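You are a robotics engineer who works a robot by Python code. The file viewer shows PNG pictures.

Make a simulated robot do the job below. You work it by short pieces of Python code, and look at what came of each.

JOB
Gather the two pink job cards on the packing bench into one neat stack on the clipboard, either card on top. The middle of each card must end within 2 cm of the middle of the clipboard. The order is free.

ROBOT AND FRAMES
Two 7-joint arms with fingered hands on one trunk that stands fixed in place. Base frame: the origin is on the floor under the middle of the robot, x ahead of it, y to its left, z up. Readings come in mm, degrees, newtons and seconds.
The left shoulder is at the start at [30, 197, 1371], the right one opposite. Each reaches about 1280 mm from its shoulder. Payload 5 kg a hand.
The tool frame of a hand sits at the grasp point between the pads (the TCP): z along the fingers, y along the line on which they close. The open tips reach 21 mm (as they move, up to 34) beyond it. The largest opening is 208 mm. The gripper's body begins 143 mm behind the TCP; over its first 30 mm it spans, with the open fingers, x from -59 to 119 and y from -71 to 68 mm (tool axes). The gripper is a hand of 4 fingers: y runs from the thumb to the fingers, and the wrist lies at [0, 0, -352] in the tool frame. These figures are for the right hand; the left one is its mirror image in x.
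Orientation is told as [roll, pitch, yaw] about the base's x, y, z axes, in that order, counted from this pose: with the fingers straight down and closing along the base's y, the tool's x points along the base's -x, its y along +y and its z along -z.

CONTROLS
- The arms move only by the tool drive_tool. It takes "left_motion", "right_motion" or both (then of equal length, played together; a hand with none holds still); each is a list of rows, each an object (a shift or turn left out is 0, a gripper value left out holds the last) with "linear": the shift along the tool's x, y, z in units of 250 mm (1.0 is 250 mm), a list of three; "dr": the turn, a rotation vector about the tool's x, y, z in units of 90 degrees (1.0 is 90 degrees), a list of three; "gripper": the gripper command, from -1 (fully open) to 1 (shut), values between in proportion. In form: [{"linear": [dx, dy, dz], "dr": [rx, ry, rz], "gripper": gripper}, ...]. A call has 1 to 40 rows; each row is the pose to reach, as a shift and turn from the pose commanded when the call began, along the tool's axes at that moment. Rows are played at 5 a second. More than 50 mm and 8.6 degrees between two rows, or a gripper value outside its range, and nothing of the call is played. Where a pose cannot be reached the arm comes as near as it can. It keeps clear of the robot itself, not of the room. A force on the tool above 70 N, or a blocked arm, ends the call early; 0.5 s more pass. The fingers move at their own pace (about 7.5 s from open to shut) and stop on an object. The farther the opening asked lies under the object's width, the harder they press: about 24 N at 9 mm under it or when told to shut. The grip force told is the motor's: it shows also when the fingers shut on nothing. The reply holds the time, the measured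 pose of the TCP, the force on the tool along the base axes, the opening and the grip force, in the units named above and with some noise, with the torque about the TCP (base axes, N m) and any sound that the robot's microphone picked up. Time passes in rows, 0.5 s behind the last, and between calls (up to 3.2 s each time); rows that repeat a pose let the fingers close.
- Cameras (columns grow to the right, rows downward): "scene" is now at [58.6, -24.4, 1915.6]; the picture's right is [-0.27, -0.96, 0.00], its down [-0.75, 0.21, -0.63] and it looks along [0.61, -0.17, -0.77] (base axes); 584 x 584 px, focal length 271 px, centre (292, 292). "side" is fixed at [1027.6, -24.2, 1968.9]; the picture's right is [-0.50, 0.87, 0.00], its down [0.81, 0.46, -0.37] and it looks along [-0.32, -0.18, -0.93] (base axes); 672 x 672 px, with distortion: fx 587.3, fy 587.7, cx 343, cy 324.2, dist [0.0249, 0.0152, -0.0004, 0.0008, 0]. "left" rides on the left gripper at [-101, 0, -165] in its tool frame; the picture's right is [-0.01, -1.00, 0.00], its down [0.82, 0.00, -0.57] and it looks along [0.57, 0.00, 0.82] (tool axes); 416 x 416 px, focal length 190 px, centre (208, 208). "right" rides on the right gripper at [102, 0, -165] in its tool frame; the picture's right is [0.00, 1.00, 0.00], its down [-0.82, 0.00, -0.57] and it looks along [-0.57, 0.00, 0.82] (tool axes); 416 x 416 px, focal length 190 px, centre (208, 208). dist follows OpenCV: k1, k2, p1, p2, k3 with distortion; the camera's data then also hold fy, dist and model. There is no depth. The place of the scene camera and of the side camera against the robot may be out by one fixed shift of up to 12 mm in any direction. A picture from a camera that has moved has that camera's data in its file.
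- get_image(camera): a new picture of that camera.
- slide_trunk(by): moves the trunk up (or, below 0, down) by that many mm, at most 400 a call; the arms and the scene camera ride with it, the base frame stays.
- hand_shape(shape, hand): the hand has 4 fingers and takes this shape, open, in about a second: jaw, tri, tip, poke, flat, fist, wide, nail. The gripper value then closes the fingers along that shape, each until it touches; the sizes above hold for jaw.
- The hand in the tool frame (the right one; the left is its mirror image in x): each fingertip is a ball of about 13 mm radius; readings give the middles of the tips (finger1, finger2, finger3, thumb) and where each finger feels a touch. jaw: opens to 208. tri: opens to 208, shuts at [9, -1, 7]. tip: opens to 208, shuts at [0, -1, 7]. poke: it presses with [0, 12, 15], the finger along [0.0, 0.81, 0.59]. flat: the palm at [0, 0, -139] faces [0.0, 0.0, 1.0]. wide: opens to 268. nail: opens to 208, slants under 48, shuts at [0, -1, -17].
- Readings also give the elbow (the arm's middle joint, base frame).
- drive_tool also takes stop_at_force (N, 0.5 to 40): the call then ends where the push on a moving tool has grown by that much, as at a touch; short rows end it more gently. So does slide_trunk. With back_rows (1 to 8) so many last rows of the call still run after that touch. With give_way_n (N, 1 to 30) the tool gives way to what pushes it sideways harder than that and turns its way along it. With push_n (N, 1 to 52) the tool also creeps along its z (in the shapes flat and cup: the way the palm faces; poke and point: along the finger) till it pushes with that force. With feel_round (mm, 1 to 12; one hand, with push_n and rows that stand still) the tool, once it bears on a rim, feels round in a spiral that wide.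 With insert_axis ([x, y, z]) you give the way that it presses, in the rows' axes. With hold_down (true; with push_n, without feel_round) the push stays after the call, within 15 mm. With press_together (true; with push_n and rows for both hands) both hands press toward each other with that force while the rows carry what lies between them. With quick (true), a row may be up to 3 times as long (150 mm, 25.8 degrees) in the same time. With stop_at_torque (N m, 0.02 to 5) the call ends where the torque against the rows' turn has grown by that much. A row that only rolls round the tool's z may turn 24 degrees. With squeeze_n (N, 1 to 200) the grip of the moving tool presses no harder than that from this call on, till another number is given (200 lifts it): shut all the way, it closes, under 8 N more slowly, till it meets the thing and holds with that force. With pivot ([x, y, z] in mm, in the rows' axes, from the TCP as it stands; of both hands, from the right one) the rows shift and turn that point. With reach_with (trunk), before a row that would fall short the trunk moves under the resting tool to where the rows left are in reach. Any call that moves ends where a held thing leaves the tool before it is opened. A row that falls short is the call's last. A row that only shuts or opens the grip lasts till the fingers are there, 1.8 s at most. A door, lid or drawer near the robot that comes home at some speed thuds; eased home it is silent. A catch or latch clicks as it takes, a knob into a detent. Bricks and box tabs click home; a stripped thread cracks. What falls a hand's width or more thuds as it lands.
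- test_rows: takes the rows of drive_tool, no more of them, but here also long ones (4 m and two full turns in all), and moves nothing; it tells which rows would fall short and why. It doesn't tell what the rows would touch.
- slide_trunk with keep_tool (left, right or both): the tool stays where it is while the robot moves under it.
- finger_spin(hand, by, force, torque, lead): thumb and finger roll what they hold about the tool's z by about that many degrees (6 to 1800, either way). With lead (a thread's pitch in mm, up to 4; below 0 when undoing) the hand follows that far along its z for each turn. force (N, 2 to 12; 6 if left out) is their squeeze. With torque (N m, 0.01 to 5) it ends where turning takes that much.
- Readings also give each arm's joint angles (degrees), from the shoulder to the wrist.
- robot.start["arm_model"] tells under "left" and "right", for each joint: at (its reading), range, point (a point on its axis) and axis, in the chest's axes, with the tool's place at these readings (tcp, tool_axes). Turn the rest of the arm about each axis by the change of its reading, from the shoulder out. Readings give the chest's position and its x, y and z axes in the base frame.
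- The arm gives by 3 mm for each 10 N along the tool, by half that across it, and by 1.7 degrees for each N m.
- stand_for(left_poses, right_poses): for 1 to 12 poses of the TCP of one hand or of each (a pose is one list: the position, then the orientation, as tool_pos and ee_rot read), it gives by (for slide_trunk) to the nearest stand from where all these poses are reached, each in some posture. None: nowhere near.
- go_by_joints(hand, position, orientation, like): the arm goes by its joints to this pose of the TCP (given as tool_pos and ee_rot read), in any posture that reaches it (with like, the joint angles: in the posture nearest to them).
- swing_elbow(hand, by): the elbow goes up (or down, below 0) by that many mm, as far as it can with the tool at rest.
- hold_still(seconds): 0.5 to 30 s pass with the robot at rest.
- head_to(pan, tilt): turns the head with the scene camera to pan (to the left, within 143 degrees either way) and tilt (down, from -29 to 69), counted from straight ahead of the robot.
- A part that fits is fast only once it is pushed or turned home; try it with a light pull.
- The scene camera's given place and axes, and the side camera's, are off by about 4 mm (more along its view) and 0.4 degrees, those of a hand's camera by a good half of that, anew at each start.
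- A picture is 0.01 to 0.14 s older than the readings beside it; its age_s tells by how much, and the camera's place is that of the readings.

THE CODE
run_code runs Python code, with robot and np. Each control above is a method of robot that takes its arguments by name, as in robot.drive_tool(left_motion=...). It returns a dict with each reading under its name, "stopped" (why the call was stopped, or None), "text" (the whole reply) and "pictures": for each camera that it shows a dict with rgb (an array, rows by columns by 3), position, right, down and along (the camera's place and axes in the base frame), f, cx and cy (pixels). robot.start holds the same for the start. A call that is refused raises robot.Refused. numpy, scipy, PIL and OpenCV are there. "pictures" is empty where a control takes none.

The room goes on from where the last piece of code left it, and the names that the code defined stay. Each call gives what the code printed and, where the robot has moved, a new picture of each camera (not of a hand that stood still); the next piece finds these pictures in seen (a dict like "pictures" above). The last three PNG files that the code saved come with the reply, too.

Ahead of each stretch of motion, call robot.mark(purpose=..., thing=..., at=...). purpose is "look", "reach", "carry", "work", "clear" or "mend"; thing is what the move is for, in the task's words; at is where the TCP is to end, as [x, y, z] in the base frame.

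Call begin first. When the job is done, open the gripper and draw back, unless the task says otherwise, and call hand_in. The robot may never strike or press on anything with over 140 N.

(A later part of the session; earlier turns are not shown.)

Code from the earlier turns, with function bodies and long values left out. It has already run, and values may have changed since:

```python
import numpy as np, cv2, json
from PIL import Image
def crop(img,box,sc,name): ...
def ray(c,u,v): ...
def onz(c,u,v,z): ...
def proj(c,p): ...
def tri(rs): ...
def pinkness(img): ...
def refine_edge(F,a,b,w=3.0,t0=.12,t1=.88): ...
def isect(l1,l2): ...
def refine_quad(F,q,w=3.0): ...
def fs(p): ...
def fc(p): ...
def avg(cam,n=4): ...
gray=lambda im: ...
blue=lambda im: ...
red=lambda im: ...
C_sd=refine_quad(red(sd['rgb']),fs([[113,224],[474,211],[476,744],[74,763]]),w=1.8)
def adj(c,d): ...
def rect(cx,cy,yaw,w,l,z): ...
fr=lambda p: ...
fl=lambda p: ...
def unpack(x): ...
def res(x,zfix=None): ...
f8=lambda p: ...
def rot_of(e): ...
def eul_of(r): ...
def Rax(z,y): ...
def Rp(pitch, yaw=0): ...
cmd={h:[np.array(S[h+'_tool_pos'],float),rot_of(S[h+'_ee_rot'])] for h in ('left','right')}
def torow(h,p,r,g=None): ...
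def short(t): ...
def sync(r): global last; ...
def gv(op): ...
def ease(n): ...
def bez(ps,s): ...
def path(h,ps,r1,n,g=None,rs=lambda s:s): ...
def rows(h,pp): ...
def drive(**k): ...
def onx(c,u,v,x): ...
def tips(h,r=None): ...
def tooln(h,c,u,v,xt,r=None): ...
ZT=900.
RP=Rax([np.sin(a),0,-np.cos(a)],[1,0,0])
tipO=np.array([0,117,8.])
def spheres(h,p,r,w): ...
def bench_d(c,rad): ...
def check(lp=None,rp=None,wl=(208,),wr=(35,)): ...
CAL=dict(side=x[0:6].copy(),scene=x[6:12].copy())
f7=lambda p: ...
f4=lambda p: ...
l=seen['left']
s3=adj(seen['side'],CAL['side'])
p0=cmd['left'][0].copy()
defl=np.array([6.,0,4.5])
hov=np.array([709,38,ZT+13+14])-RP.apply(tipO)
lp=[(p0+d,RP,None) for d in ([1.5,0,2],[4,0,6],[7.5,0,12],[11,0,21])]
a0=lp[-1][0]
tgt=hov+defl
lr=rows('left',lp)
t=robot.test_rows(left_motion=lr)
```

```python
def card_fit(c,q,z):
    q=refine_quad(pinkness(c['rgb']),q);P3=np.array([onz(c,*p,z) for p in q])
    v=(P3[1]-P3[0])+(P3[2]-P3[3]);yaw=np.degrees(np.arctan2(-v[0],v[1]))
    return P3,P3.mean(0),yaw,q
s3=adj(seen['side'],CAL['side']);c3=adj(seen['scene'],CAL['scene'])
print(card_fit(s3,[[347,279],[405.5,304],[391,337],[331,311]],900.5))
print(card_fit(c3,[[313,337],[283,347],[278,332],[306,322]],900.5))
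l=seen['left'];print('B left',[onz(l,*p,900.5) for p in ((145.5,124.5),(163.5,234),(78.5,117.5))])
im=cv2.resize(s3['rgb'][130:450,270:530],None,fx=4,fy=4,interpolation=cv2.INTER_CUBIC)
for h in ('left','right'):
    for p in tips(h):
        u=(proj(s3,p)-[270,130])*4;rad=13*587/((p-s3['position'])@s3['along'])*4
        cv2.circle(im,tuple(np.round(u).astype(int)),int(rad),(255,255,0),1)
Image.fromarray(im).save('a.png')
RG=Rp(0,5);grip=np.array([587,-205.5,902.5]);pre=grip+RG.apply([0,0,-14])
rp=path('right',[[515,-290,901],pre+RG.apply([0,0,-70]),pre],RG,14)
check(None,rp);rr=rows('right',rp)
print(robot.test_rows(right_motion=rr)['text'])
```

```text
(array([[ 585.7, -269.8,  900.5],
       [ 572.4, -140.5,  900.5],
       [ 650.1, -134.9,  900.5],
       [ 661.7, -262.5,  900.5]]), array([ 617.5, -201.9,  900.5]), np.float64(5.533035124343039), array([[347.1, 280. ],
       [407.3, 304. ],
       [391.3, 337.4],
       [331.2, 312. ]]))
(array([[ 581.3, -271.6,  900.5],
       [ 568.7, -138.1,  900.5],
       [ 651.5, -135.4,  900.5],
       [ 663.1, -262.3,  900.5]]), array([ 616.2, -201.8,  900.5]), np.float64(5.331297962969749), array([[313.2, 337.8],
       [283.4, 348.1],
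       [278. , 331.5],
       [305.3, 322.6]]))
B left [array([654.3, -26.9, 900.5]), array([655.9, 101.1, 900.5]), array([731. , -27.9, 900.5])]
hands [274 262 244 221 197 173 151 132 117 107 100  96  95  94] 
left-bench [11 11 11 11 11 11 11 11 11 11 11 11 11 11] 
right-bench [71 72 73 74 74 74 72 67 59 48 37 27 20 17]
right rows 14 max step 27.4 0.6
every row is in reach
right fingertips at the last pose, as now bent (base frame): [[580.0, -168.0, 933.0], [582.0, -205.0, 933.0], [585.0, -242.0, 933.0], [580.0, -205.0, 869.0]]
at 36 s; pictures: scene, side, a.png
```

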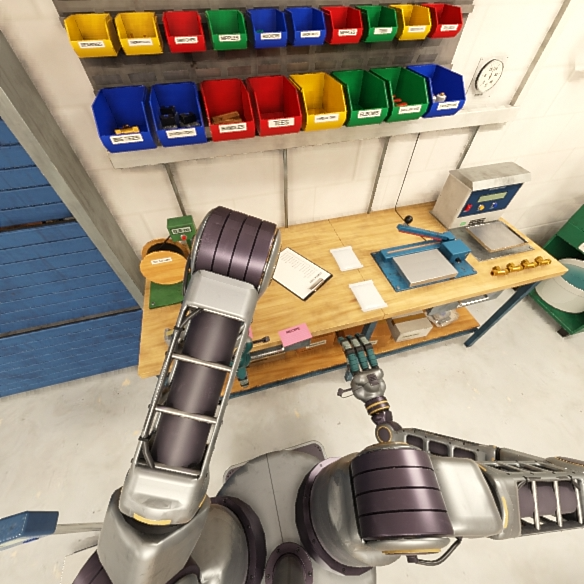

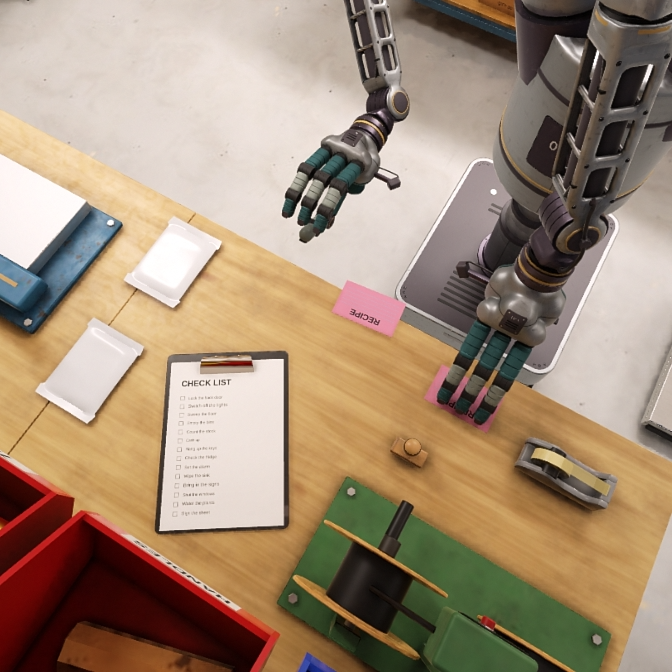

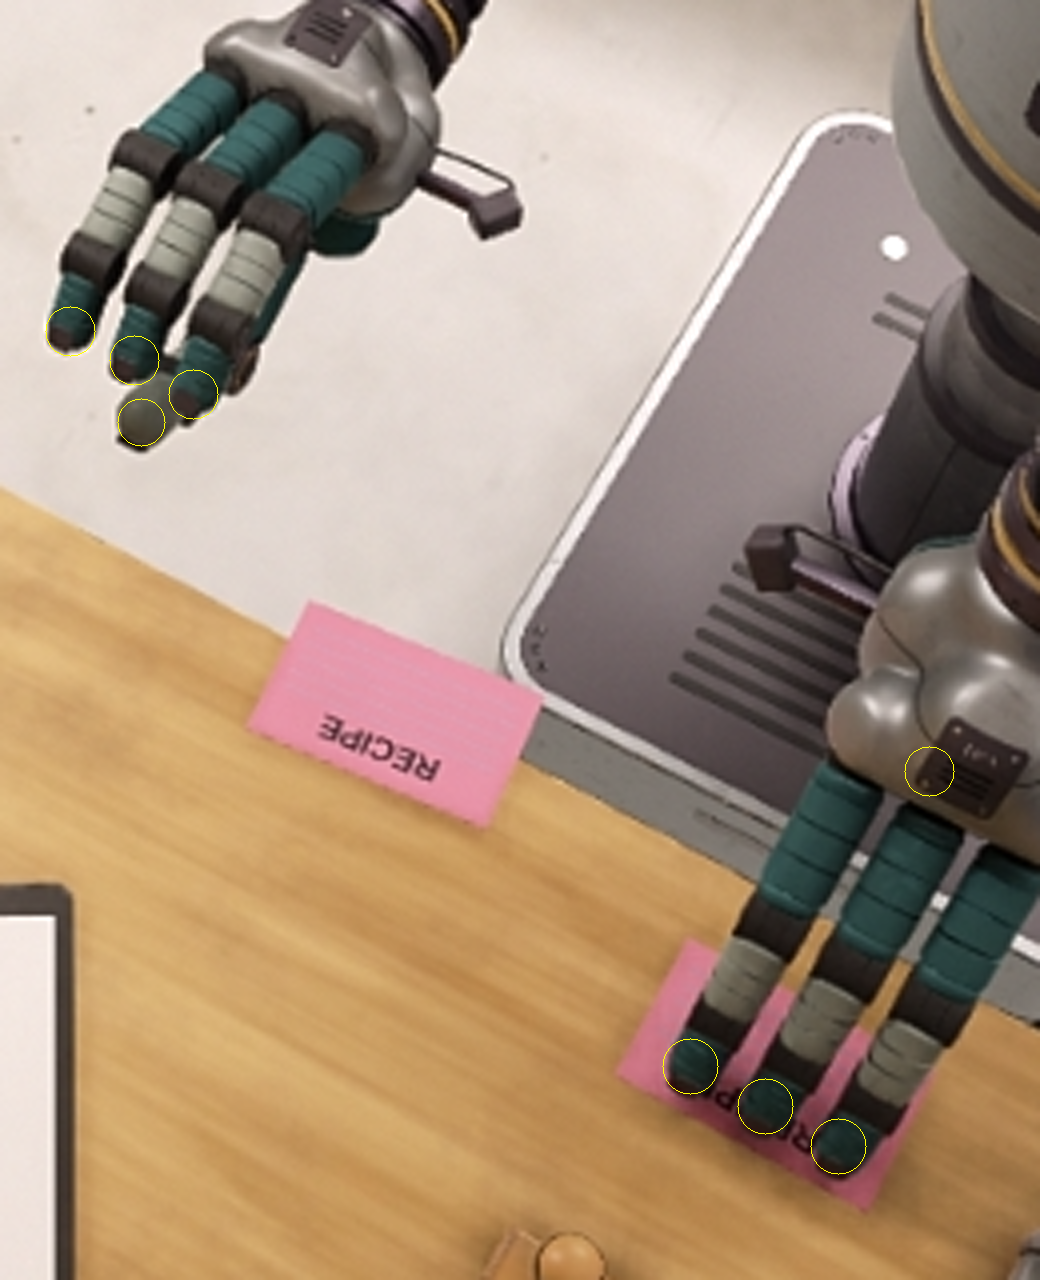

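```python
RG=Rp(0,5.5);grip=np.array([584,-205,902.5]);pre=grip+RG.apply([0,0,-10])
rp=path('right',[[515,-290,901],pre+RG.apply([0,0,-70]),pre],RG,14)
robot.mark(purpose="reach",thing="first pink job card",at=grip.tolist())
r=drive(right_motion=rows('right',rp));print(tips('right'))
```

```text
right rows 14 max step 27.5 0.6
time_s: 39.5
left_tool_pos: [600.5, 39.8, 892.6]
left_ee_rot: [20.0, 0.2, -90.2]
left_ft_force: [-0.3, 0.7, -0.9]
left_ft_torque: [-0.02, 0.0, 0.03]
left_opening: 207.5
left_grasp_force: 0.1
left_shape: jaw
left_fingertips: [[-37.1, 117.2, 8.3], [0.3, 116.6, 9.3], [36.6, 116.6, 8.9], [1.2, -120.2, 6.4]]
left_joint angles: [-47.4, 63.8, -38.3, 126.3, -28.0, -14.6, 54.9]
left_elbow: [351.5, -31.3, 1646.2]
right_tool_pos: [575.3, -205.2, 902.2]
right_ee_rot: [90.1, 0.0, -84.7]
right_ft_force: [-1.2, 0.7, -0.3]
right_ft_torque: [-0.02, 0.03, -0.01]
right_opening: 35.5
right_grasp_force: 0.1
right_shape: jaw
right_fingertips: [[36.6, 31.7, 9.4], [0.4, 31.6, 7.2], [-36.8, 31.3, 8.2], [-0.7, -33.4, 6.2]]
right_joint angles: [97.6, 103.6, 30.0, 124.4, -80.0, -55.0, -68.2]
right_elbow: [-9.7, -574.5, 1073.9]
right joints allow a turn about the tool's z of: [240.0, -110.0]
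trunk travel left (down, up): [-223.0, 267.0]
chest position: [2.9, -2.2, 1369.3]
chest axes: [[1.0, 0.0, -0.0025], [0.0, 1.0, 0.0018], [0.0025, -0.0018, 1.0]]
head pan, tilt: [-15.4, 50.5]
stops so far: 1, the hardest at 74 N
[[ 581.2 -167.9  933.9]
 [ 582.4 -204.1  933.8]
 [ 586.8 -241.1  933.5]
 [ 581.6 -205.3  868.8]]
at 40 s; pictures: scene, right, side
```

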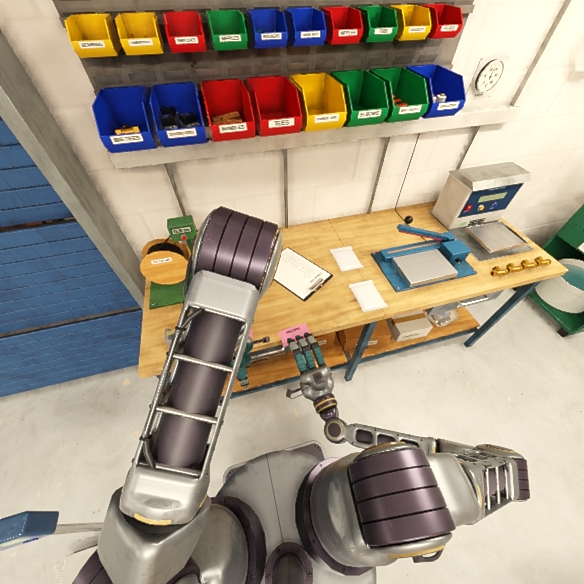

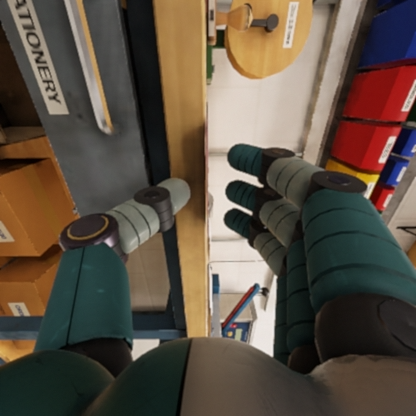

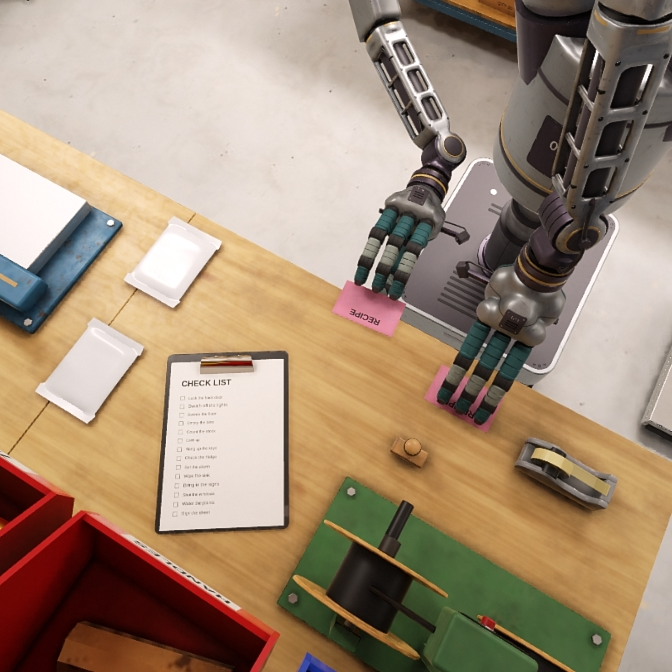

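```python
rc=seen['right'];crop(rc['rgb'],(150,90,280,260),7,'a.png');crop(seen['side']['rgb'],(300,220,440,350),7,'b.png')
for p in ((205,125),(205.5,190)): print(onx(rc,*p,579))
```

```text
[ 579.  -137.   900.6]
[ 579.  -198.4  900.1]
at 40 s; pictures: a.png, b.png
```

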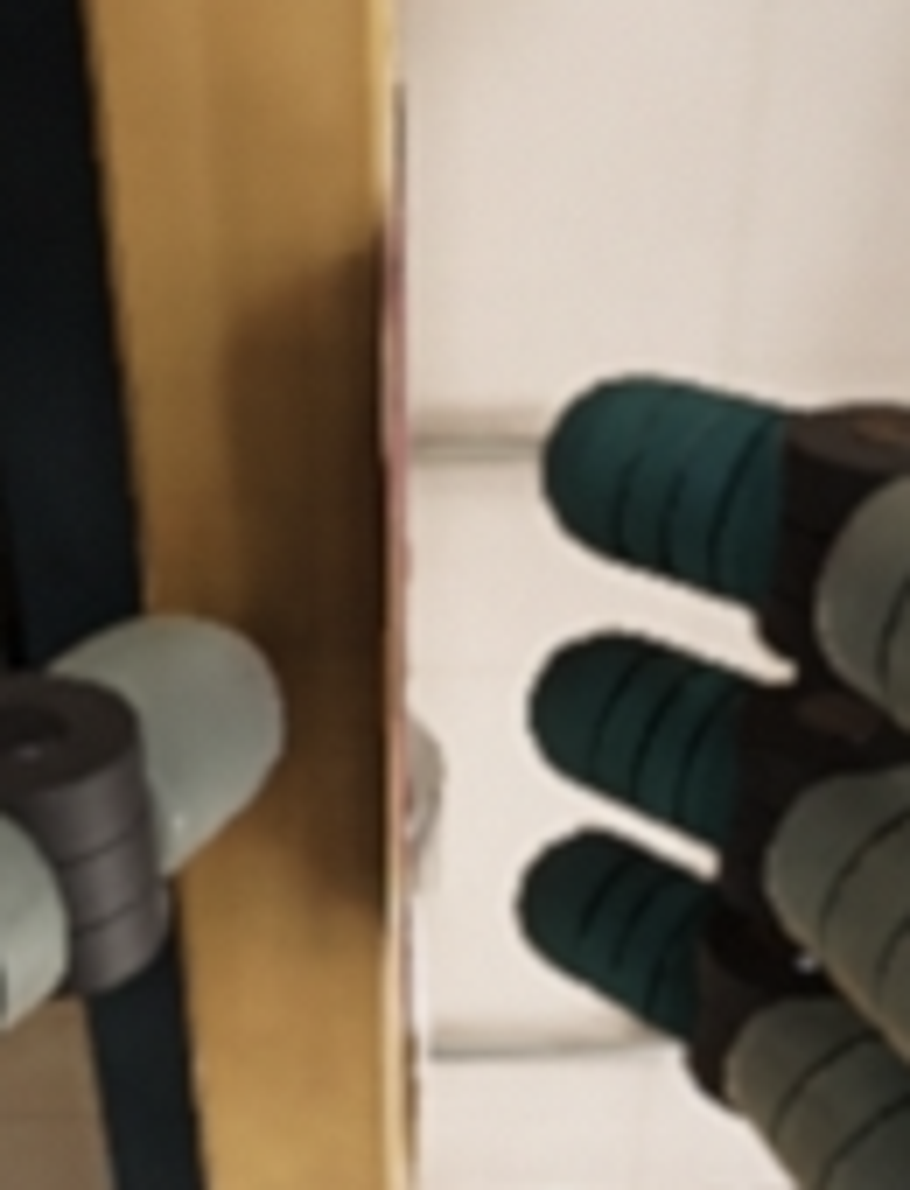

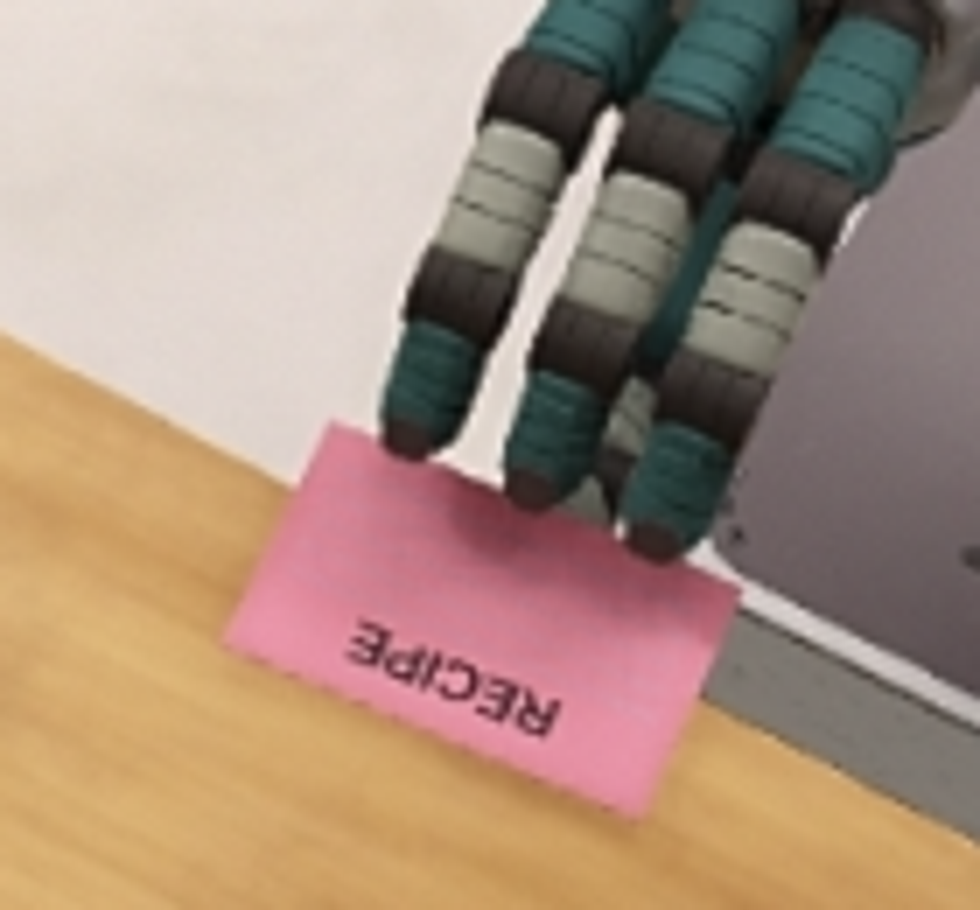

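```python
grip=np.array([584,-204.7,903.])
rp=path('right',[grip],RG,4)+[(grip,RG,1)]*2
r=drive(right_motion=rows('right',rp));print(tips('right'))
```

```text
right rows 6 max step 3.1 0.1
time_s: 42.7
left_tool_pos: [600.6, 39.8, 892.6]
left_ee_rot: [20.0, 0.2, -90.2]
left_ft_force: [-0.2, 0.1, 0.0]
left_mean force: [-0.06, 0.04, 0.03]
left_ft_torque: [0.0, 0.02, 0.0]
left_opening: 207.5
left_grasp_force: 0.1
left_shape: jaw
left_fingertips: [[-37.1, 117.2, 8.3], [0.3, 116.6, 9.3], [36.6, 116.6, 8.9], [1.2, -120.2, 6.4]]
left_joint angles: [-47.4, 63.8, -38.3, 126.3, -28.0, -14.6, 54.9]
left_elbow: [351.3, -31.9, 1645.7]
right_tool_pos: [584.1, -204.8, 903.6]
right_ee_rot: [90.3, 0.1, -84.2]
right_ft_force: [0.0, 0.4, 0.7]
right_mean force: [0.06, 0.09, 0.62]
right_ft_torque: [0.04, -0.04, 0.02]
right_opening: 0.0
right_grasp_force: 23.7
right_shape: jaw
right_fingertips: [[37.0, 9.9, 7.2], [-0.2, 11.1, 7.3], [-37.3, 10.8, 8.1], [0.2, -14.5, 4.3]]
right_touch: [[36.5, 0.1, 7.9], [-0.2, -0.5, 7.1], [-37.1, 1.0, 7.5], [-0.2, -1.7, 4.5]]
right_joint angles: [96.7, 103.5, 30.9, 123.9, -79.3, -54.4, -67.7]
right_elbow: [-0.5, -573.3, 1077.0]
right joints allow a turn about the tool's z of: [240.0, -110.0]
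trunk travel left (down, up): [-223.0, 267.0]
chest position: [2.9, -2.2, 1369.3]
chest axes: [[1.0, 0.0, -0.0026], [0.0, 1.0, 0.0018], [0.0026, -0.0018, 1.0]]
head pan, tilt: [-15.4, 50.5]
stops so far: 1, the hardest at 74 N
[[ 587.5 -167.3  913.6]
 [ 591.3 -204.3  914.7]
 [ 595.9 -241.1  914.4]
 [ 588.4 -204.1  889.1]]
at 43 s; pictures: scene, right, side
```

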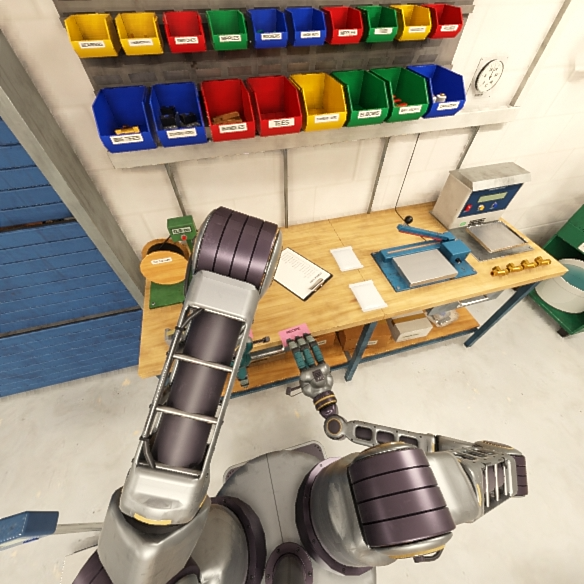

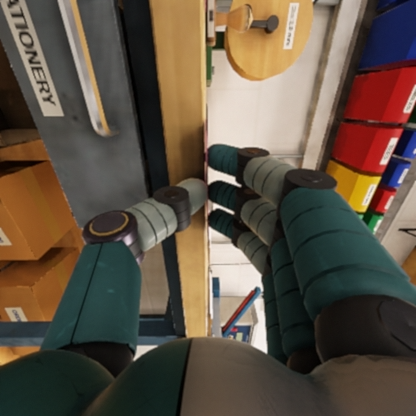

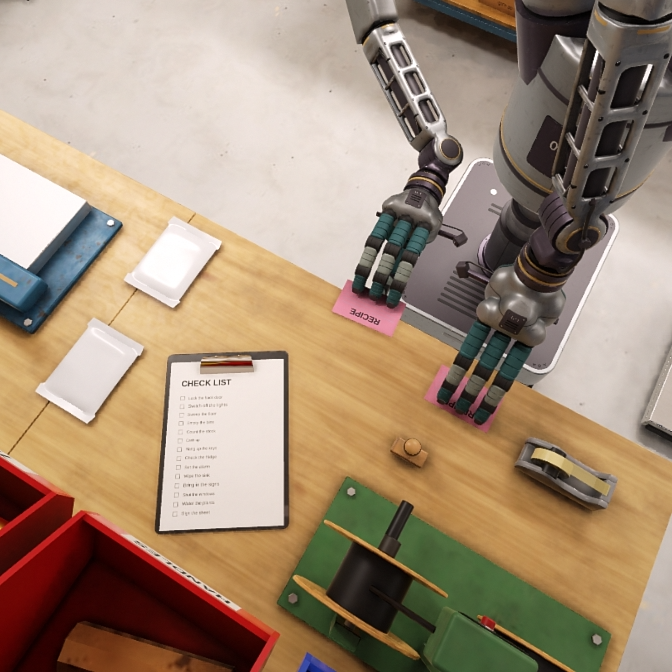

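```python
s3=adj(seen['side'],CAL['side'])
Cq=refine_quad(red(s3['rgb']),C_sd,w=1.8);C3=np.array([onz(s3,*p,903) for p in Cq]);CC=C3.mean(0)
v=(C3[2]-C3[1])+(C3[3]-C3[0]);CY=np.degrees(np.arctan2(v[1],v[0]));print(C3,CC,CY)
U=np.array([np.cos(np.radians(CY)),np.sin(np.radians(CY)),0]);Vv=np.array([-U[1],U[0],0])
RD=Rp(55,CY);far_t=np.array([0,-7,71.])
tgt=CC+U*33+[0,0,22]-RD.apply(far_t)
p0=cmd['right'][0].copy()
rp=path('right',[p0+[-5,0,110],tgt+[-150,0,110],tgt+[0,0,60],tgt],RD,26,rs=lambda s:(s-.06)/.86)
check(None,rp,wr=(0,));print('card edge z',np.round([(p+r_.apply(far_t))[2] for p,r_,g in rp]))
rr=rows('right',rp);t=robot.test_rows(right_motion=rr);print(t['text'])
```

```text
[[ 892.4 -488.8  903. ]
 [ 771.7 -293.   903. ]
 [1045.4 -123.1  903. ]
 [1166.2 -318.1  903. ]] [ 968.9 -305.8  903. ] 31.8857354114485
hands [ 94  92  88  83  78  76  79  71  62  63  77 100 129 161 192 220 244 265
 281 293 298 299 298 296 296 295] 
left-bench [11 11 11 11 11 11 11 11 11 11 11 11 11 11 11 11 11 11 11 11 11 11 11 11
 11 11] 
right-bench [  6   6   5   7  14  22  30  34  39  47  64  80  93 103 109 113 110 103
  95  88  80  73  67  63  61  60]
card edge z [ 899.  903.  911.  922.  932.  944.  956.  969.  980.  990.  998. 1003.
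 1005. 1004. 1000.  994.  985.  976.  965.  955.  946.  938.  933.  928.
  926.  925.]
right rows 26 max step 37.2 4.3
every row is in reach
right fingertips at the last pose, as now bent (base frame): [[958.0, -269.0, 984.0], [978.0, -301.0, 985.0], [998.0, -332.0, 985.0], [959.0, -312.0, 973.0]]
at 43 s; pictures: scene, side
```

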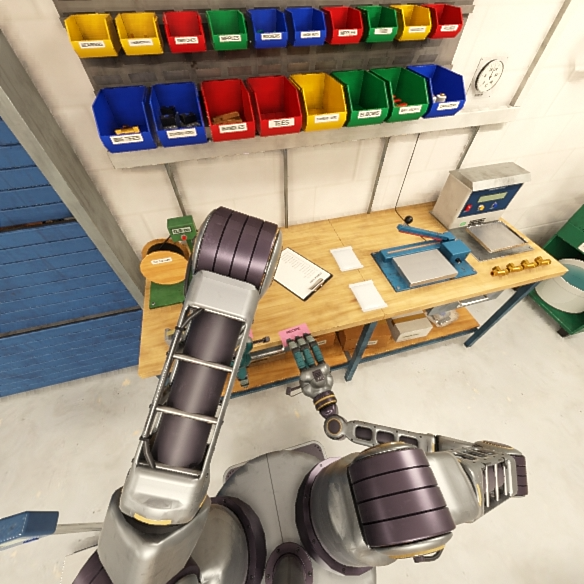

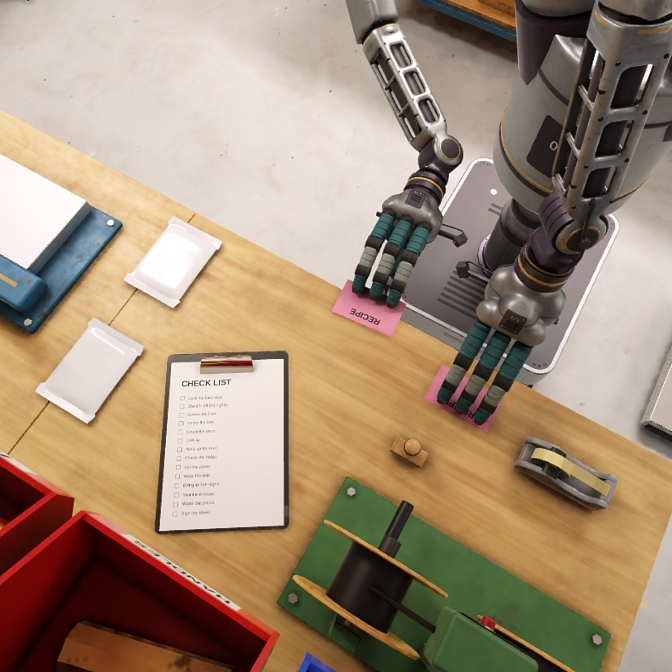

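```python
rp=path('right',[p0+[-25,-15,120],tgt+[-170,-20,110],tgt+[0,0,60],tgt],RD,26,rs=lambda s:(s-.06)/.86)
check(None,rp,wr=(0,))
rr=rows('right',rp);t=robot.test_rows(right_motion=rr);print(t['text'])
if t['text'].startswith('every'):
    robot.mark(purpose="carry",thing="first pink job card",at=(tgt-[0,0,21]).tolist())
    r=drive(right_motion=rr)
```

```text
hands [ 94  92  89  85  82  82  86  85  78  79  90 110 135 164 193 220 244 265
 281 293 299 299 298 296 296 295] 
left-bench [11 11 11 11 11 11 11 11 11 11 11 11 11 11 11 11 11 11 11 11 11 11 11 11
 11 11] 
right-bench [  6   7   8  12  20  29  38  45  49  54  68  83  96 105 111 114 110 103
  96  88  80  73  67  63  61  60]
right rows 26 max step 37.7 4.3
every row is in reach
right fingertips at the last pose, as now bent (base frame): [[958.0, -269.0, 984.0], [978.0, -301.0, 985.0], [998.0, -332.0, 985.0], [959.0, -312.0, 973.0]]
time_s: 48.4
left_tool_pos: [600.1, 40.3, 893.0]
left_ee_rot: [20.0, 0.2, -90.2]
left_ft_force: [0.3, -0.4, -0.1]
left_ft_torque: [0.0, -0.01, 0.03]
left_opening: 207.5
left_grasp_force: 0.0
left_shape: jaw
left_fingertips: [[-37.1, 117.2, 8.3], [0.3, 116.6, 9.3], [36.6, 116.6, 8.9], [1.2, -120.2, 6.4]]
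left_joint angles: [-47.7, 63.9, -38.4, 126.5, -27.7, -14.9, 54.9]
left_elbow: [349.4, -35.4, 1643.9]
right_tool_pos: [968.3, -307.6, 983.9]
right_ee_rot: [34.7, 0.1, -58.3]
right_ft_force: [0.1, -0.4, 0.4]
right_ft_torque: [0.0, 0.02, 0.01]
right_opening: 0.0
right_grasp_force: 24.3
right_shape: jaw
right_fingertips: [[37.0, 9.9, 7.2], [-0.2, 11.1, 7.3], [-37.1, 12.2, 7.8], [0.2, -14.5, 4.3]]
right_touch: [[36.8, -0.2, 6.7], [-0.6, 0.6, 7.0], [-37.0, 1.0, 6.9], [0.0, -1.8, 5.7]]
right_joint angles: [19.0, 56.6, 3.4, 71.7, 13.9, 24.5, -66.1]
right_elbow: [433.8, -399.4, 1537.3]
right joints allow a turn about the tool's z of: [270.0, -150.0]
trunk travel left (down, up): [-223.0, 267.0]
chest position: [5.9, -2.6, 1369.0]
chest axes: [[1.0, 0.0, -0.0045], [0.0, 1.0, 0.0018], [0.0045, -0.0018, 1.0]]
head pan, tilt: [-15.4, 50.5]
stops so far: 1, the hardest at 74 N
at 48 s; pictures: scene, right, side
```

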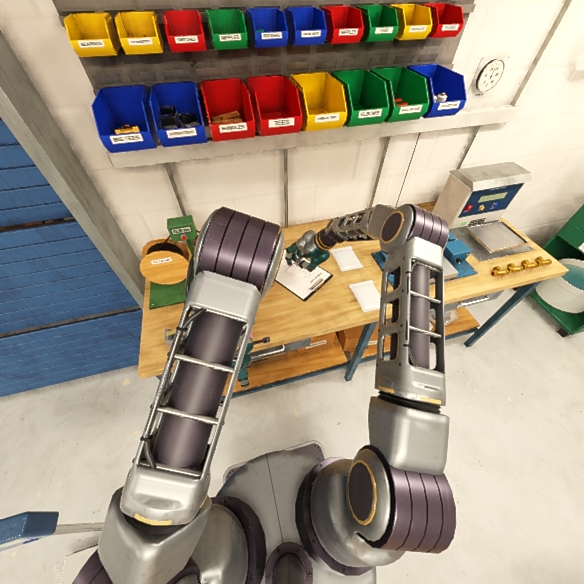

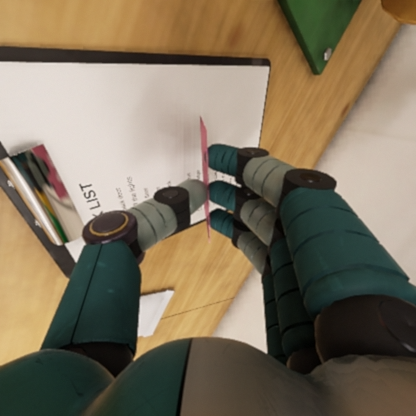

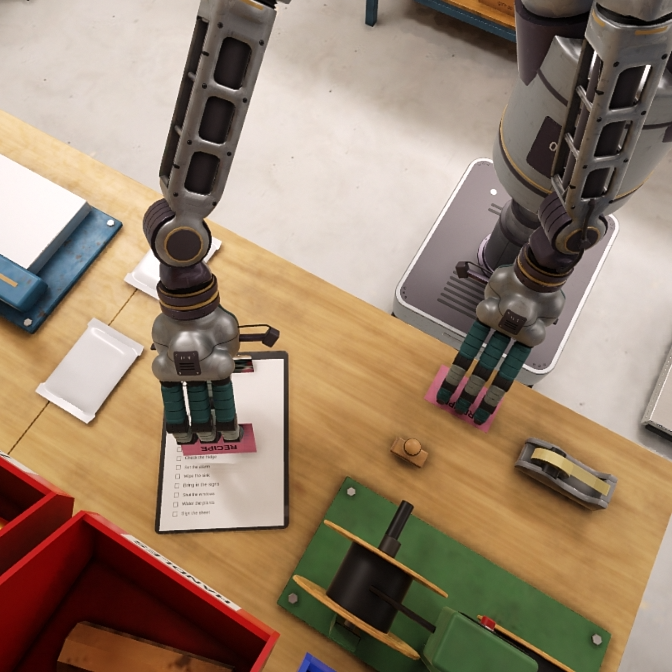

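```python
rc=seen['right'];s3=adj(seen['side'],CAL['side'])
crop(rc['rgb'],(150,90,280,260),7,'a.png');crop(s3['rgb'],(150,390,290,490),8,'b.png')
pm,rm=cmd['right']
for n,ct in dict(farL=(64,-7,71),farR=(-64,-7,71),nearL=(64,-1,-5),nearR=(-64,-1,-5)).items():
    w=pm+rm.apply(ct);print(n,w,(proj(rc,w)-[150,90])*7,(proj(s3,w)-[150,390])*8)
print([proj(rc,p) for p in C3])
```

```text
farL [ 964.1 -234.8  921.7] [359.7 179.1] [867.4 500.5]
farR [1031.4 -343.7  921.4] [373.5 824.5] [284.3 522.4]
nearL [ 931.6 -255.1  987.6] [393.1 291.2] [827.3 266.3]
nearR [ 998.8 -364.   987.3] [ 399.9 1077.8] [216.2 288.7]
[array([ 68., 284.]), array([-101.9,   46.5]), array([271.5,  62.1]), array([250.8, 202.8])]
at 48 s; pictures: a.png, b.png
```

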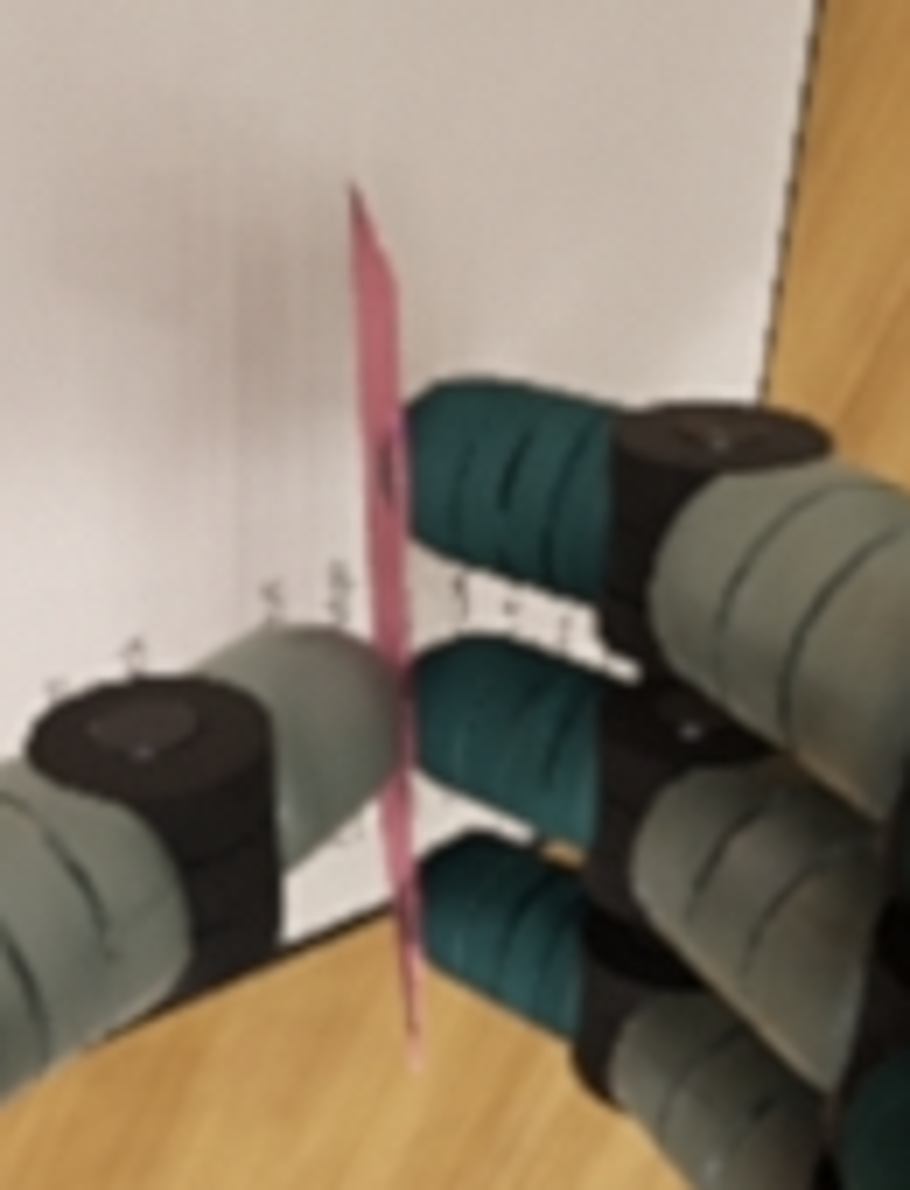

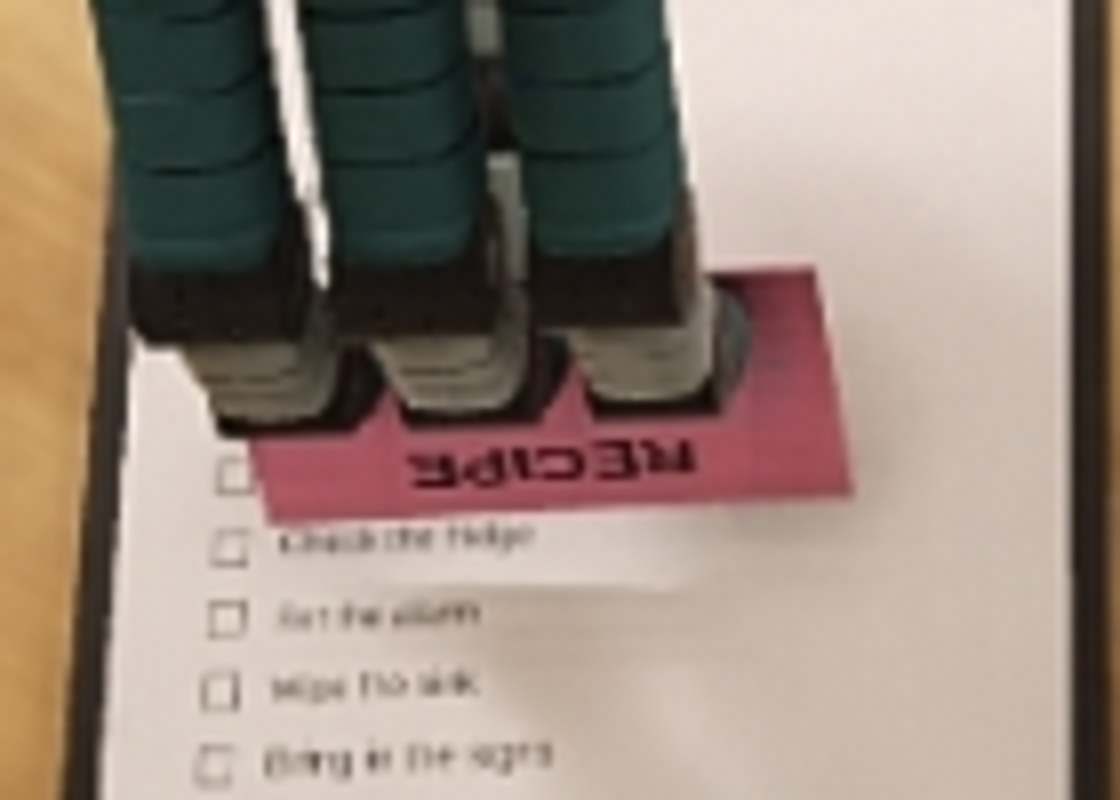

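```python
p0=cmd['right'][0].copy()
down=CC+U*33+Vv*2.5-RD.apply(far_t);down[2]=p0[2]-17.5
fr_=[.25,.5,.7,.84,.93,1]
r=drive(right_motion=rows('right',[(p0+(down-p0)*s,RD,None) for s in fr_]),stop_at_force=3)
PLACE1=[cmd['right'][0].copy(),cmd['right'][1]]
print(PLACE1[0]+PLACE1[1].apply(far_t))
```

```text
right rows 6 max step 4.5 0.4
time_s: 50.0
left_tool_pos: [599.9, 40.3, 893.1]
left_ee_rot: [20.0, 0.2, -90.2]
left_ft_force: [0.1, -0.6, 0.4]
left_ft_torque: [-0.01, 0.02, -0.01]
left_opening: 207.5
left_grasp_force: 0.0
left_shape: jaw
left_fingertips: [[-37.1, 117.2, 8.3], [0.3, 116.6, 9.3], [36.6, 116.6, 8.9], [1.2, -120.2, 6.4]]
left_joint angles: [-47.7, 63.9, -38.4, 126.5, -27.7, -14.9, 54.8]
left_elbow: [349.2, -34.4, 1645.1]
right_tool_pos: [965.3, -306.1, 967.9]
right_ee_rot: [35.0, -0.1, -58.4]
right_ft_force: [0.1, -0.3, 1.8]
right_ft_torque: [0.07, 0.0, -0.02]
right_opening: 0.0
right_grasp_force: 23.3
right_shape: jaw
right_fingertips: [[37.0, 9.9, 7.2], [-0.2, 11.1, 7.3], [-37.1, 12.2, 7.8], [0.2, -14.5, 4.3]]
right_touch: [[37.3, 0.1, 8.1], [0.2, -0.2, 7.1], [-37.5, 0.6, 6.4], [-0.8, -2.0, 6.1]]
right_joint angles: [19.9, 57.6, 4.5, 72.4, 13.9, 22.5, -67.2]
right_elbow: [429.8, -407.2, 1528.8]
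right joints allow a turn about the tool's z of: [270.0, -150.0]
trunk travel left (down, up): [-223.0, 267.0]
chest position: [5.6, -2.7, 1369.0]
chest axes: [[1.0, -0.0001, -0.0043], [0.0001, 1.0, 0.0018], [0.0043, -0.0018, 1.0]]
head pan, tilt: [-15.4, 50.5]
stops so far: 1, the hardest at 74 N
[ 995.2 -287.9  905.7]
at 50 s; pictures: scene, right, side
```

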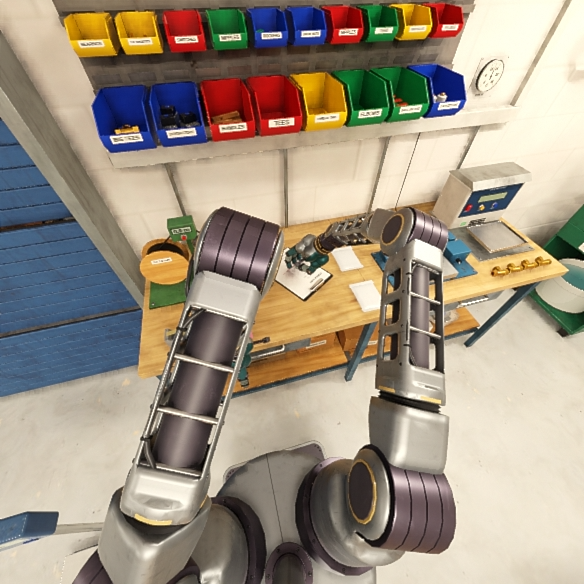

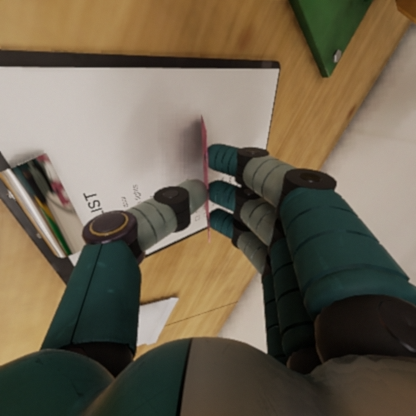

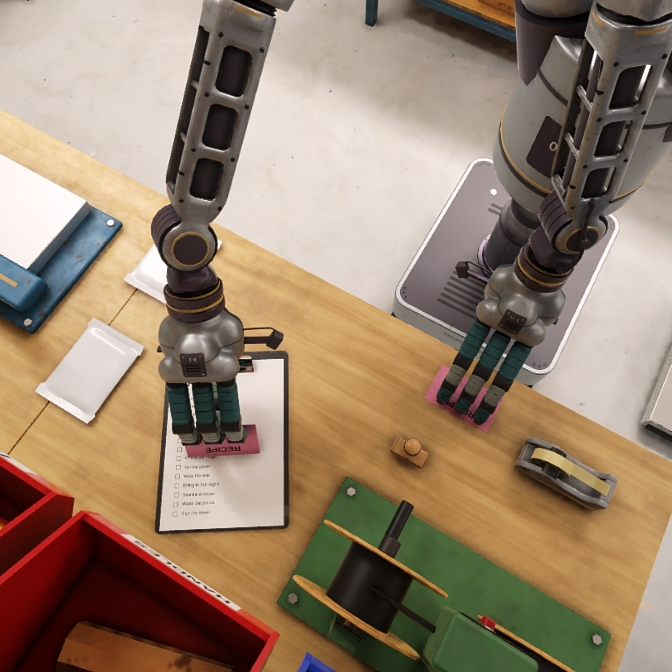

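```python
def release():
    p0=cmd['right'][0].copy();r0=cmd['right'][1]
    pp=[(p0,r0,gv(14)),(p0,r0,gv(14))]+[(p0-U*d-[0,0,min(d,24)*.25],r0,gv(14)) for d in (3,7,11,15,19,23,27,32,38,45)]
    robot.mark(purpose="clear",thing=THING,at=pp[-1][0].tolist())
    check(None,pp,wr=(14,))
    return drive(right_motion=rows('right',pp))
THING="first pink job card"
r=release()
```

```text
hands [287 287 287 287 286 286 286 286 286 287 285 283] 
left-bench [11 11 11 11 11 11 11 11 11 11 11 11] 
right-bench [36 36 36 35 34 33 32 31 30 30 30 30]
right rows 12 max step 7.0 0
time_s: 53.6
left_tool_pos: [599.9, 40.3, 893.1]
left_ee_rot: [20.0, 0.2, -90.2]
left_ft_force: [-0.3, 0.4, 0.3]
left_ft_torque: [-0.01, 0.05, -0.01]
left_opening: 207.5
left_grasp_force: 0.1
left_shape: jaw
left_fingertips: [[-37.1, 117.2, 8.3], [0.3, 116.6, 9.3], [36.6, 116.6, 8.9], [1.2, -120.2, 6.4]]
left_joint angles: [-47.7, 63.9, -38.4, 126.5, -27.8, -14.8, 54.8]
left_elbow: [349.2, -34.4, 1645.1]
right_tool_pos: [927.2, -330.4, 961.4]
right_ee_rot: [35.1, -0.3, -58.3]
right_ft_force: [-0.4, 0.1, -0.4]
right_ft_torque: [0.07, -0.06, 0.03]
right_opening: 13.6
right_grasp_force: 0.1
right_shape: jaw
right_fingertips: [[36.9, 20.3, 9.0], [-0.4, 19.9, 8.3], [-36.8, 20.0, 9.1], [0.5, -22.0, 5.3]]
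right_joint angles: [24.6, 54.6, 7.4, 79.2, 13.7, 19.2, -70.8]
right_elbow: [411.2, -436.5, 1541.7]
right joints allow a turn about the tool's z of: [280.0, -150.0]
trunk travel left (down, up): [-223.0, 267.0]
chest position: [5.4, -3.0, 1369.0]
chest axes: [[1.0, 0.0002, -0.0042], [-0.0002, 1.0, 0.002], [0.0042, -0.002, 1.0]]
head pan, tilt: [-15.4, 50.5]
stops so far: 1, the hardest at 74 N
at 54 s; pictures: scene, right, side
```

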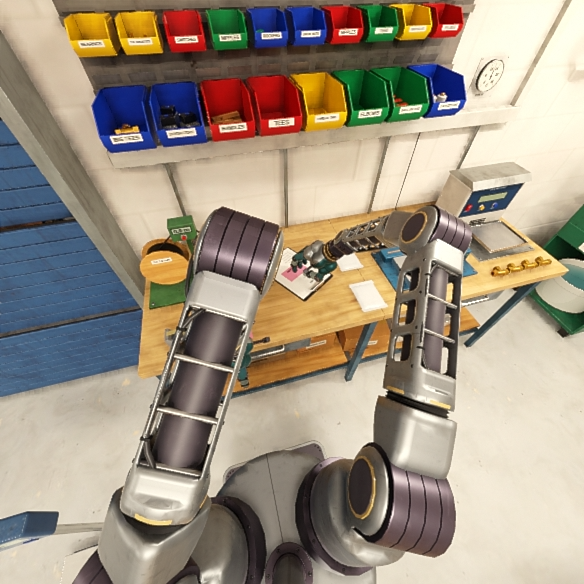

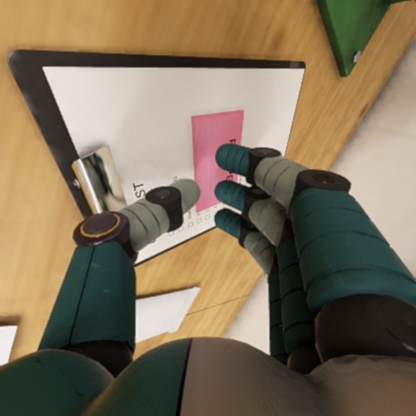

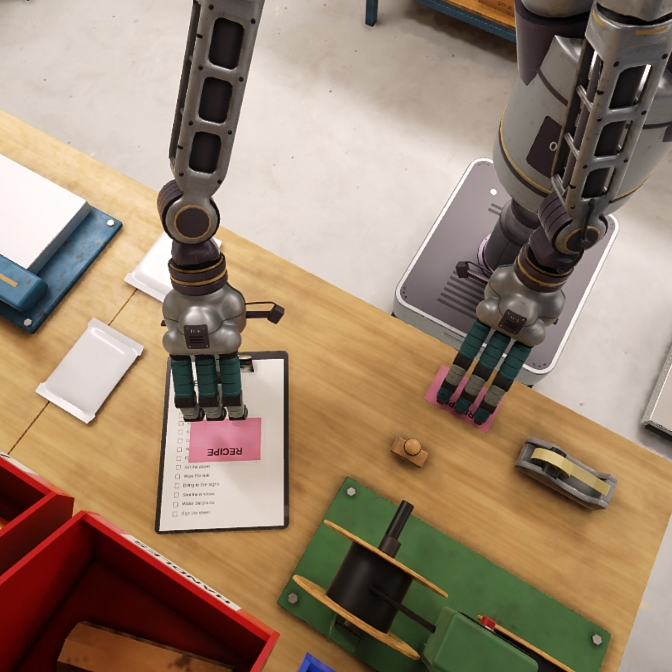

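```python
s3=adj(seen['side'],CAL['side']);F=pinkness(s3['rgb'])
e_l=refine_edge(F,(261,417),(260,460));e_f=refine_edge(F,(188,462.5),(260,460));e_r=refine_edge(F,(190,425),(188,462))
a,b=[onz(s3,*isect(e,e_f),905.5) for e in (e_l,e_r)];m=(a+b)/2-U*38.3
print(a,b,m,(m-CC)@U,(m-CC)@Vv)
p0=cmd['right'][0].copy();wait=np.array([520,-405,901.])
rp=path('right',[p0+[-40,-20,90],[560,-390,1080],wait+[-10,0,90],wait],Rp(0),24,gv(36),rs=lambda s:(s-.05)/.9)
check(None,rp);rr=rows('right',rp);t=robot.test_rows(right_motion=rr);print(t['text'])
```

```text
[ 972.5 -228.1  905.5] [1039.1 -336.9  905.5] [ 973.3 -302.7  905.5] 5.31056516691581 0.27301103143562183
hands [283 283 281 276 267 254 239 224 212 205 204 209 218 229 239 248 256 262
 266 270 273 275 276 276] 
left-bench [11 11 11 11 11 11 11 11 11 11 11 11 11 11 11 11 11 11 11 11 11 11 11 11] 
right-bench [25 30 37 46 56 66 75 84 89 92 88 84 78 72 71 71 71 71 71 71 71 71 70 70]
right rows 24 max step 42.4 4.5
every row is in reach
right fingertips at the last pose, as now bent (base frame): [[528.0, -367.0, 922.0], [527.0, -404.0, 922.0], [528.0, -441.0, 922.0], [524.0, -404.0, 880.0]]
at 54 s; pictures: scene, side
```

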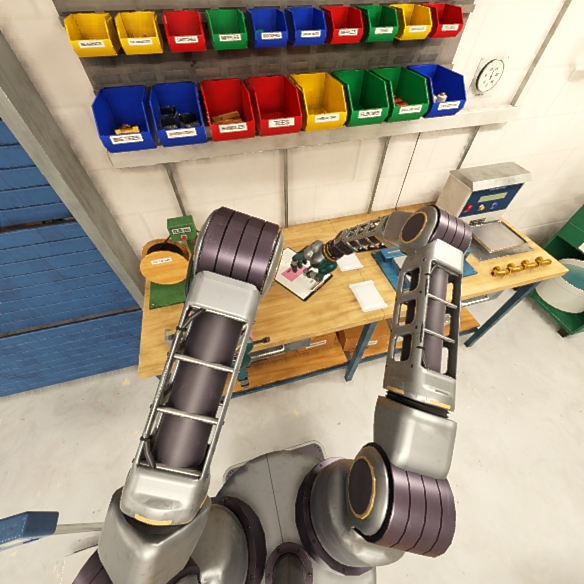

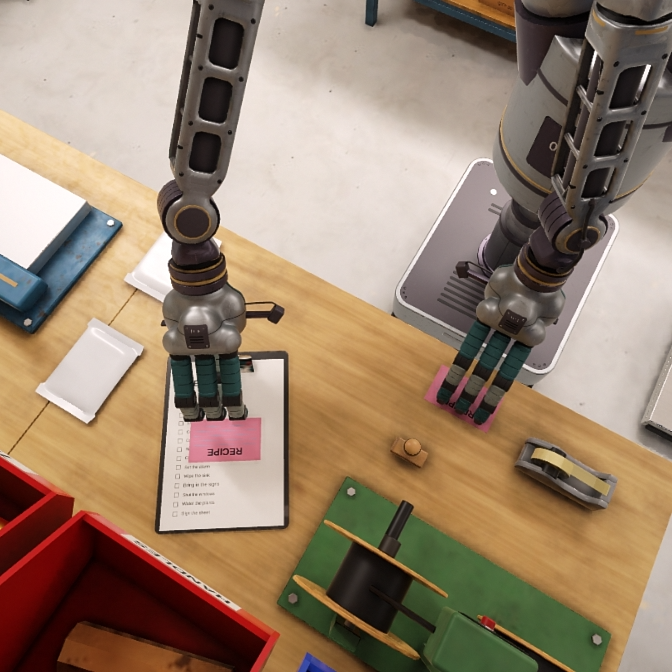

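```python
THING="second pink job card"
robot.mark(purpose="reach",thing=THING,at=wait.tolist())
r=drive(right_motion=rr)
if not r['stopped']:
    p0=cmd['left'][0].copy();tgt=p0+[-6,-2,-18]
    robot.mark(purpose="reach",thing=THING,at=tgt.tolist())
    r=drive(left_motion=rows('left',path('left',[tgt],RP,6)));print(tips('left'));LC=tgt.copy()
```

```text
time_s: 58.8
left_tool_pos: [599.9, 40.6, 893.1]
left_ee_rot: [20.0, 0.2, -90.2]
left_ft_force: [-0.3, -0.3, 0.4]
left_ft_torque: [-0.02, -0.03, 0.0]
left_opening: 207.5
left_grasp_force: 0.1
left_shape: jaw
left_fingertips: [[-37.1, 117.2, 8.3], [0.3, 116.6, 9.3], [36.6, 116.6, 8.9], [1.2, -120.2, 6.4]]
left_joint angles: [-47.3, 63.9, -38.2, 126.2, -28.0, -14.6, 54.8]
left_elbow: [352.8, -31.9, 1646.3]
right_tool_pos: [520.4, -403.9, 902.6]
right_ee_rot: [89.6, 0.1, -90.1]
right_ft_force: [0.1, 0.3, -0.8]
right_ft_torque: [0.0, -0.03, 0.01]
right_opening: 35.8
right_grasp_force: 0.0
right_shape: jaw
right_fingertips: [[37.2, 30.6, 8.6], [0.4, 30.9, 8.0], [-37.0, 31.4, 9.0], [0.2, -33.1, 6.6]]
right_joint angles: [112.6, 91.6, 36.2, 121.7, -92.5, -47.6, -45.1]
right_elbow: [-130.4, -602.9, 1169.5]
right joints allow a turn about the tool's z of: [210.0, -140.0]
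trunk travel left (down, up): [-223.0, 267.0]
chest position: [3.5, -3.1, 1368.9]
chest axes: [[1.0, 0.0, -0.0022], [0.0, 1.0, 0.0023], [0.0022, -0.0023, 1.0]]
head pan, tilt: [-15.4, 50.5]
stops so far: 1, the hardest at 74 N
left rows 6 max step 4.8 0.1
time_s: 60.5
left_tool_pos: [594.0, 38.6, 878.6]
left_ee_rot: [21.3, -0.3, -89.7]
left_ft_force: [-0.5, 0.5, 6.7]
left_ft_torque: [-0.01, -0.81, 0.02]
left_opening: 208.1
left_grasp_force: 0.1
left_shape: jaw
left_fingertips: [[-37.4, 117.5, 8.0], [-0.7, 117.9, 8.8], [36.5, 119.3, 8.0], [1.2, -120.2, 6.4]]
left_touch: [[-36.7, 114.3, 18.4], [0.0, 113.7, 17.9], [36.9, 115.0, 18.4], -]
left_joint angles: [-48.5, 67.1, -39.1, 126.8, -25.2, -18.6, 54.8]
left_elbow: [352.0, -53.5, 1625.4]
right_tool_pos: [520.1, -404.0, 902.7]
right_ee_rot: [89.6, 0.0, -90.1]
right_ft_force: [0.4, -0.3, 0.5]
right_ft_torque: [0.0, 0.03, 0.02]
right_opening: 35.8
right_grasp_force: 0.1
right_shape: jaw
right_fingertips: [[37.2, 30.6, 8.6], [0.4, 30.9, 8.0], [-37.0, 31.4, 9.0], [0.2, -33.1, 6.6]]
right_joint angles: [112.6, 91.6, 36.2, 121.8, -92.3, -47.5, -45.3]
right_elbow: [-129.3, -602.5, 1169.7]
left joints allow a turn about the tool's z of: [150.0, -280.0]
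trunk travel left (down, up): [-223.0, 267.0]
chest position: [2.4, -2.5, 1368.0]
chest axes: [[1.0, 0.0, -0.0018], [0.0, 1.0, 0.0024], [0.0018, -0.0024, 1.0]]
head pan, tilt: [-15.4, 50.5]
stops so far: 1, the hardest at 74 N
[[706.6   2.  914. ]
 [707.   38.7 913.2]
 [707.9  75.9 914.3]
 [484.3  39.  829. ]]
at 60 s; pictures: scene, right, left, side
```

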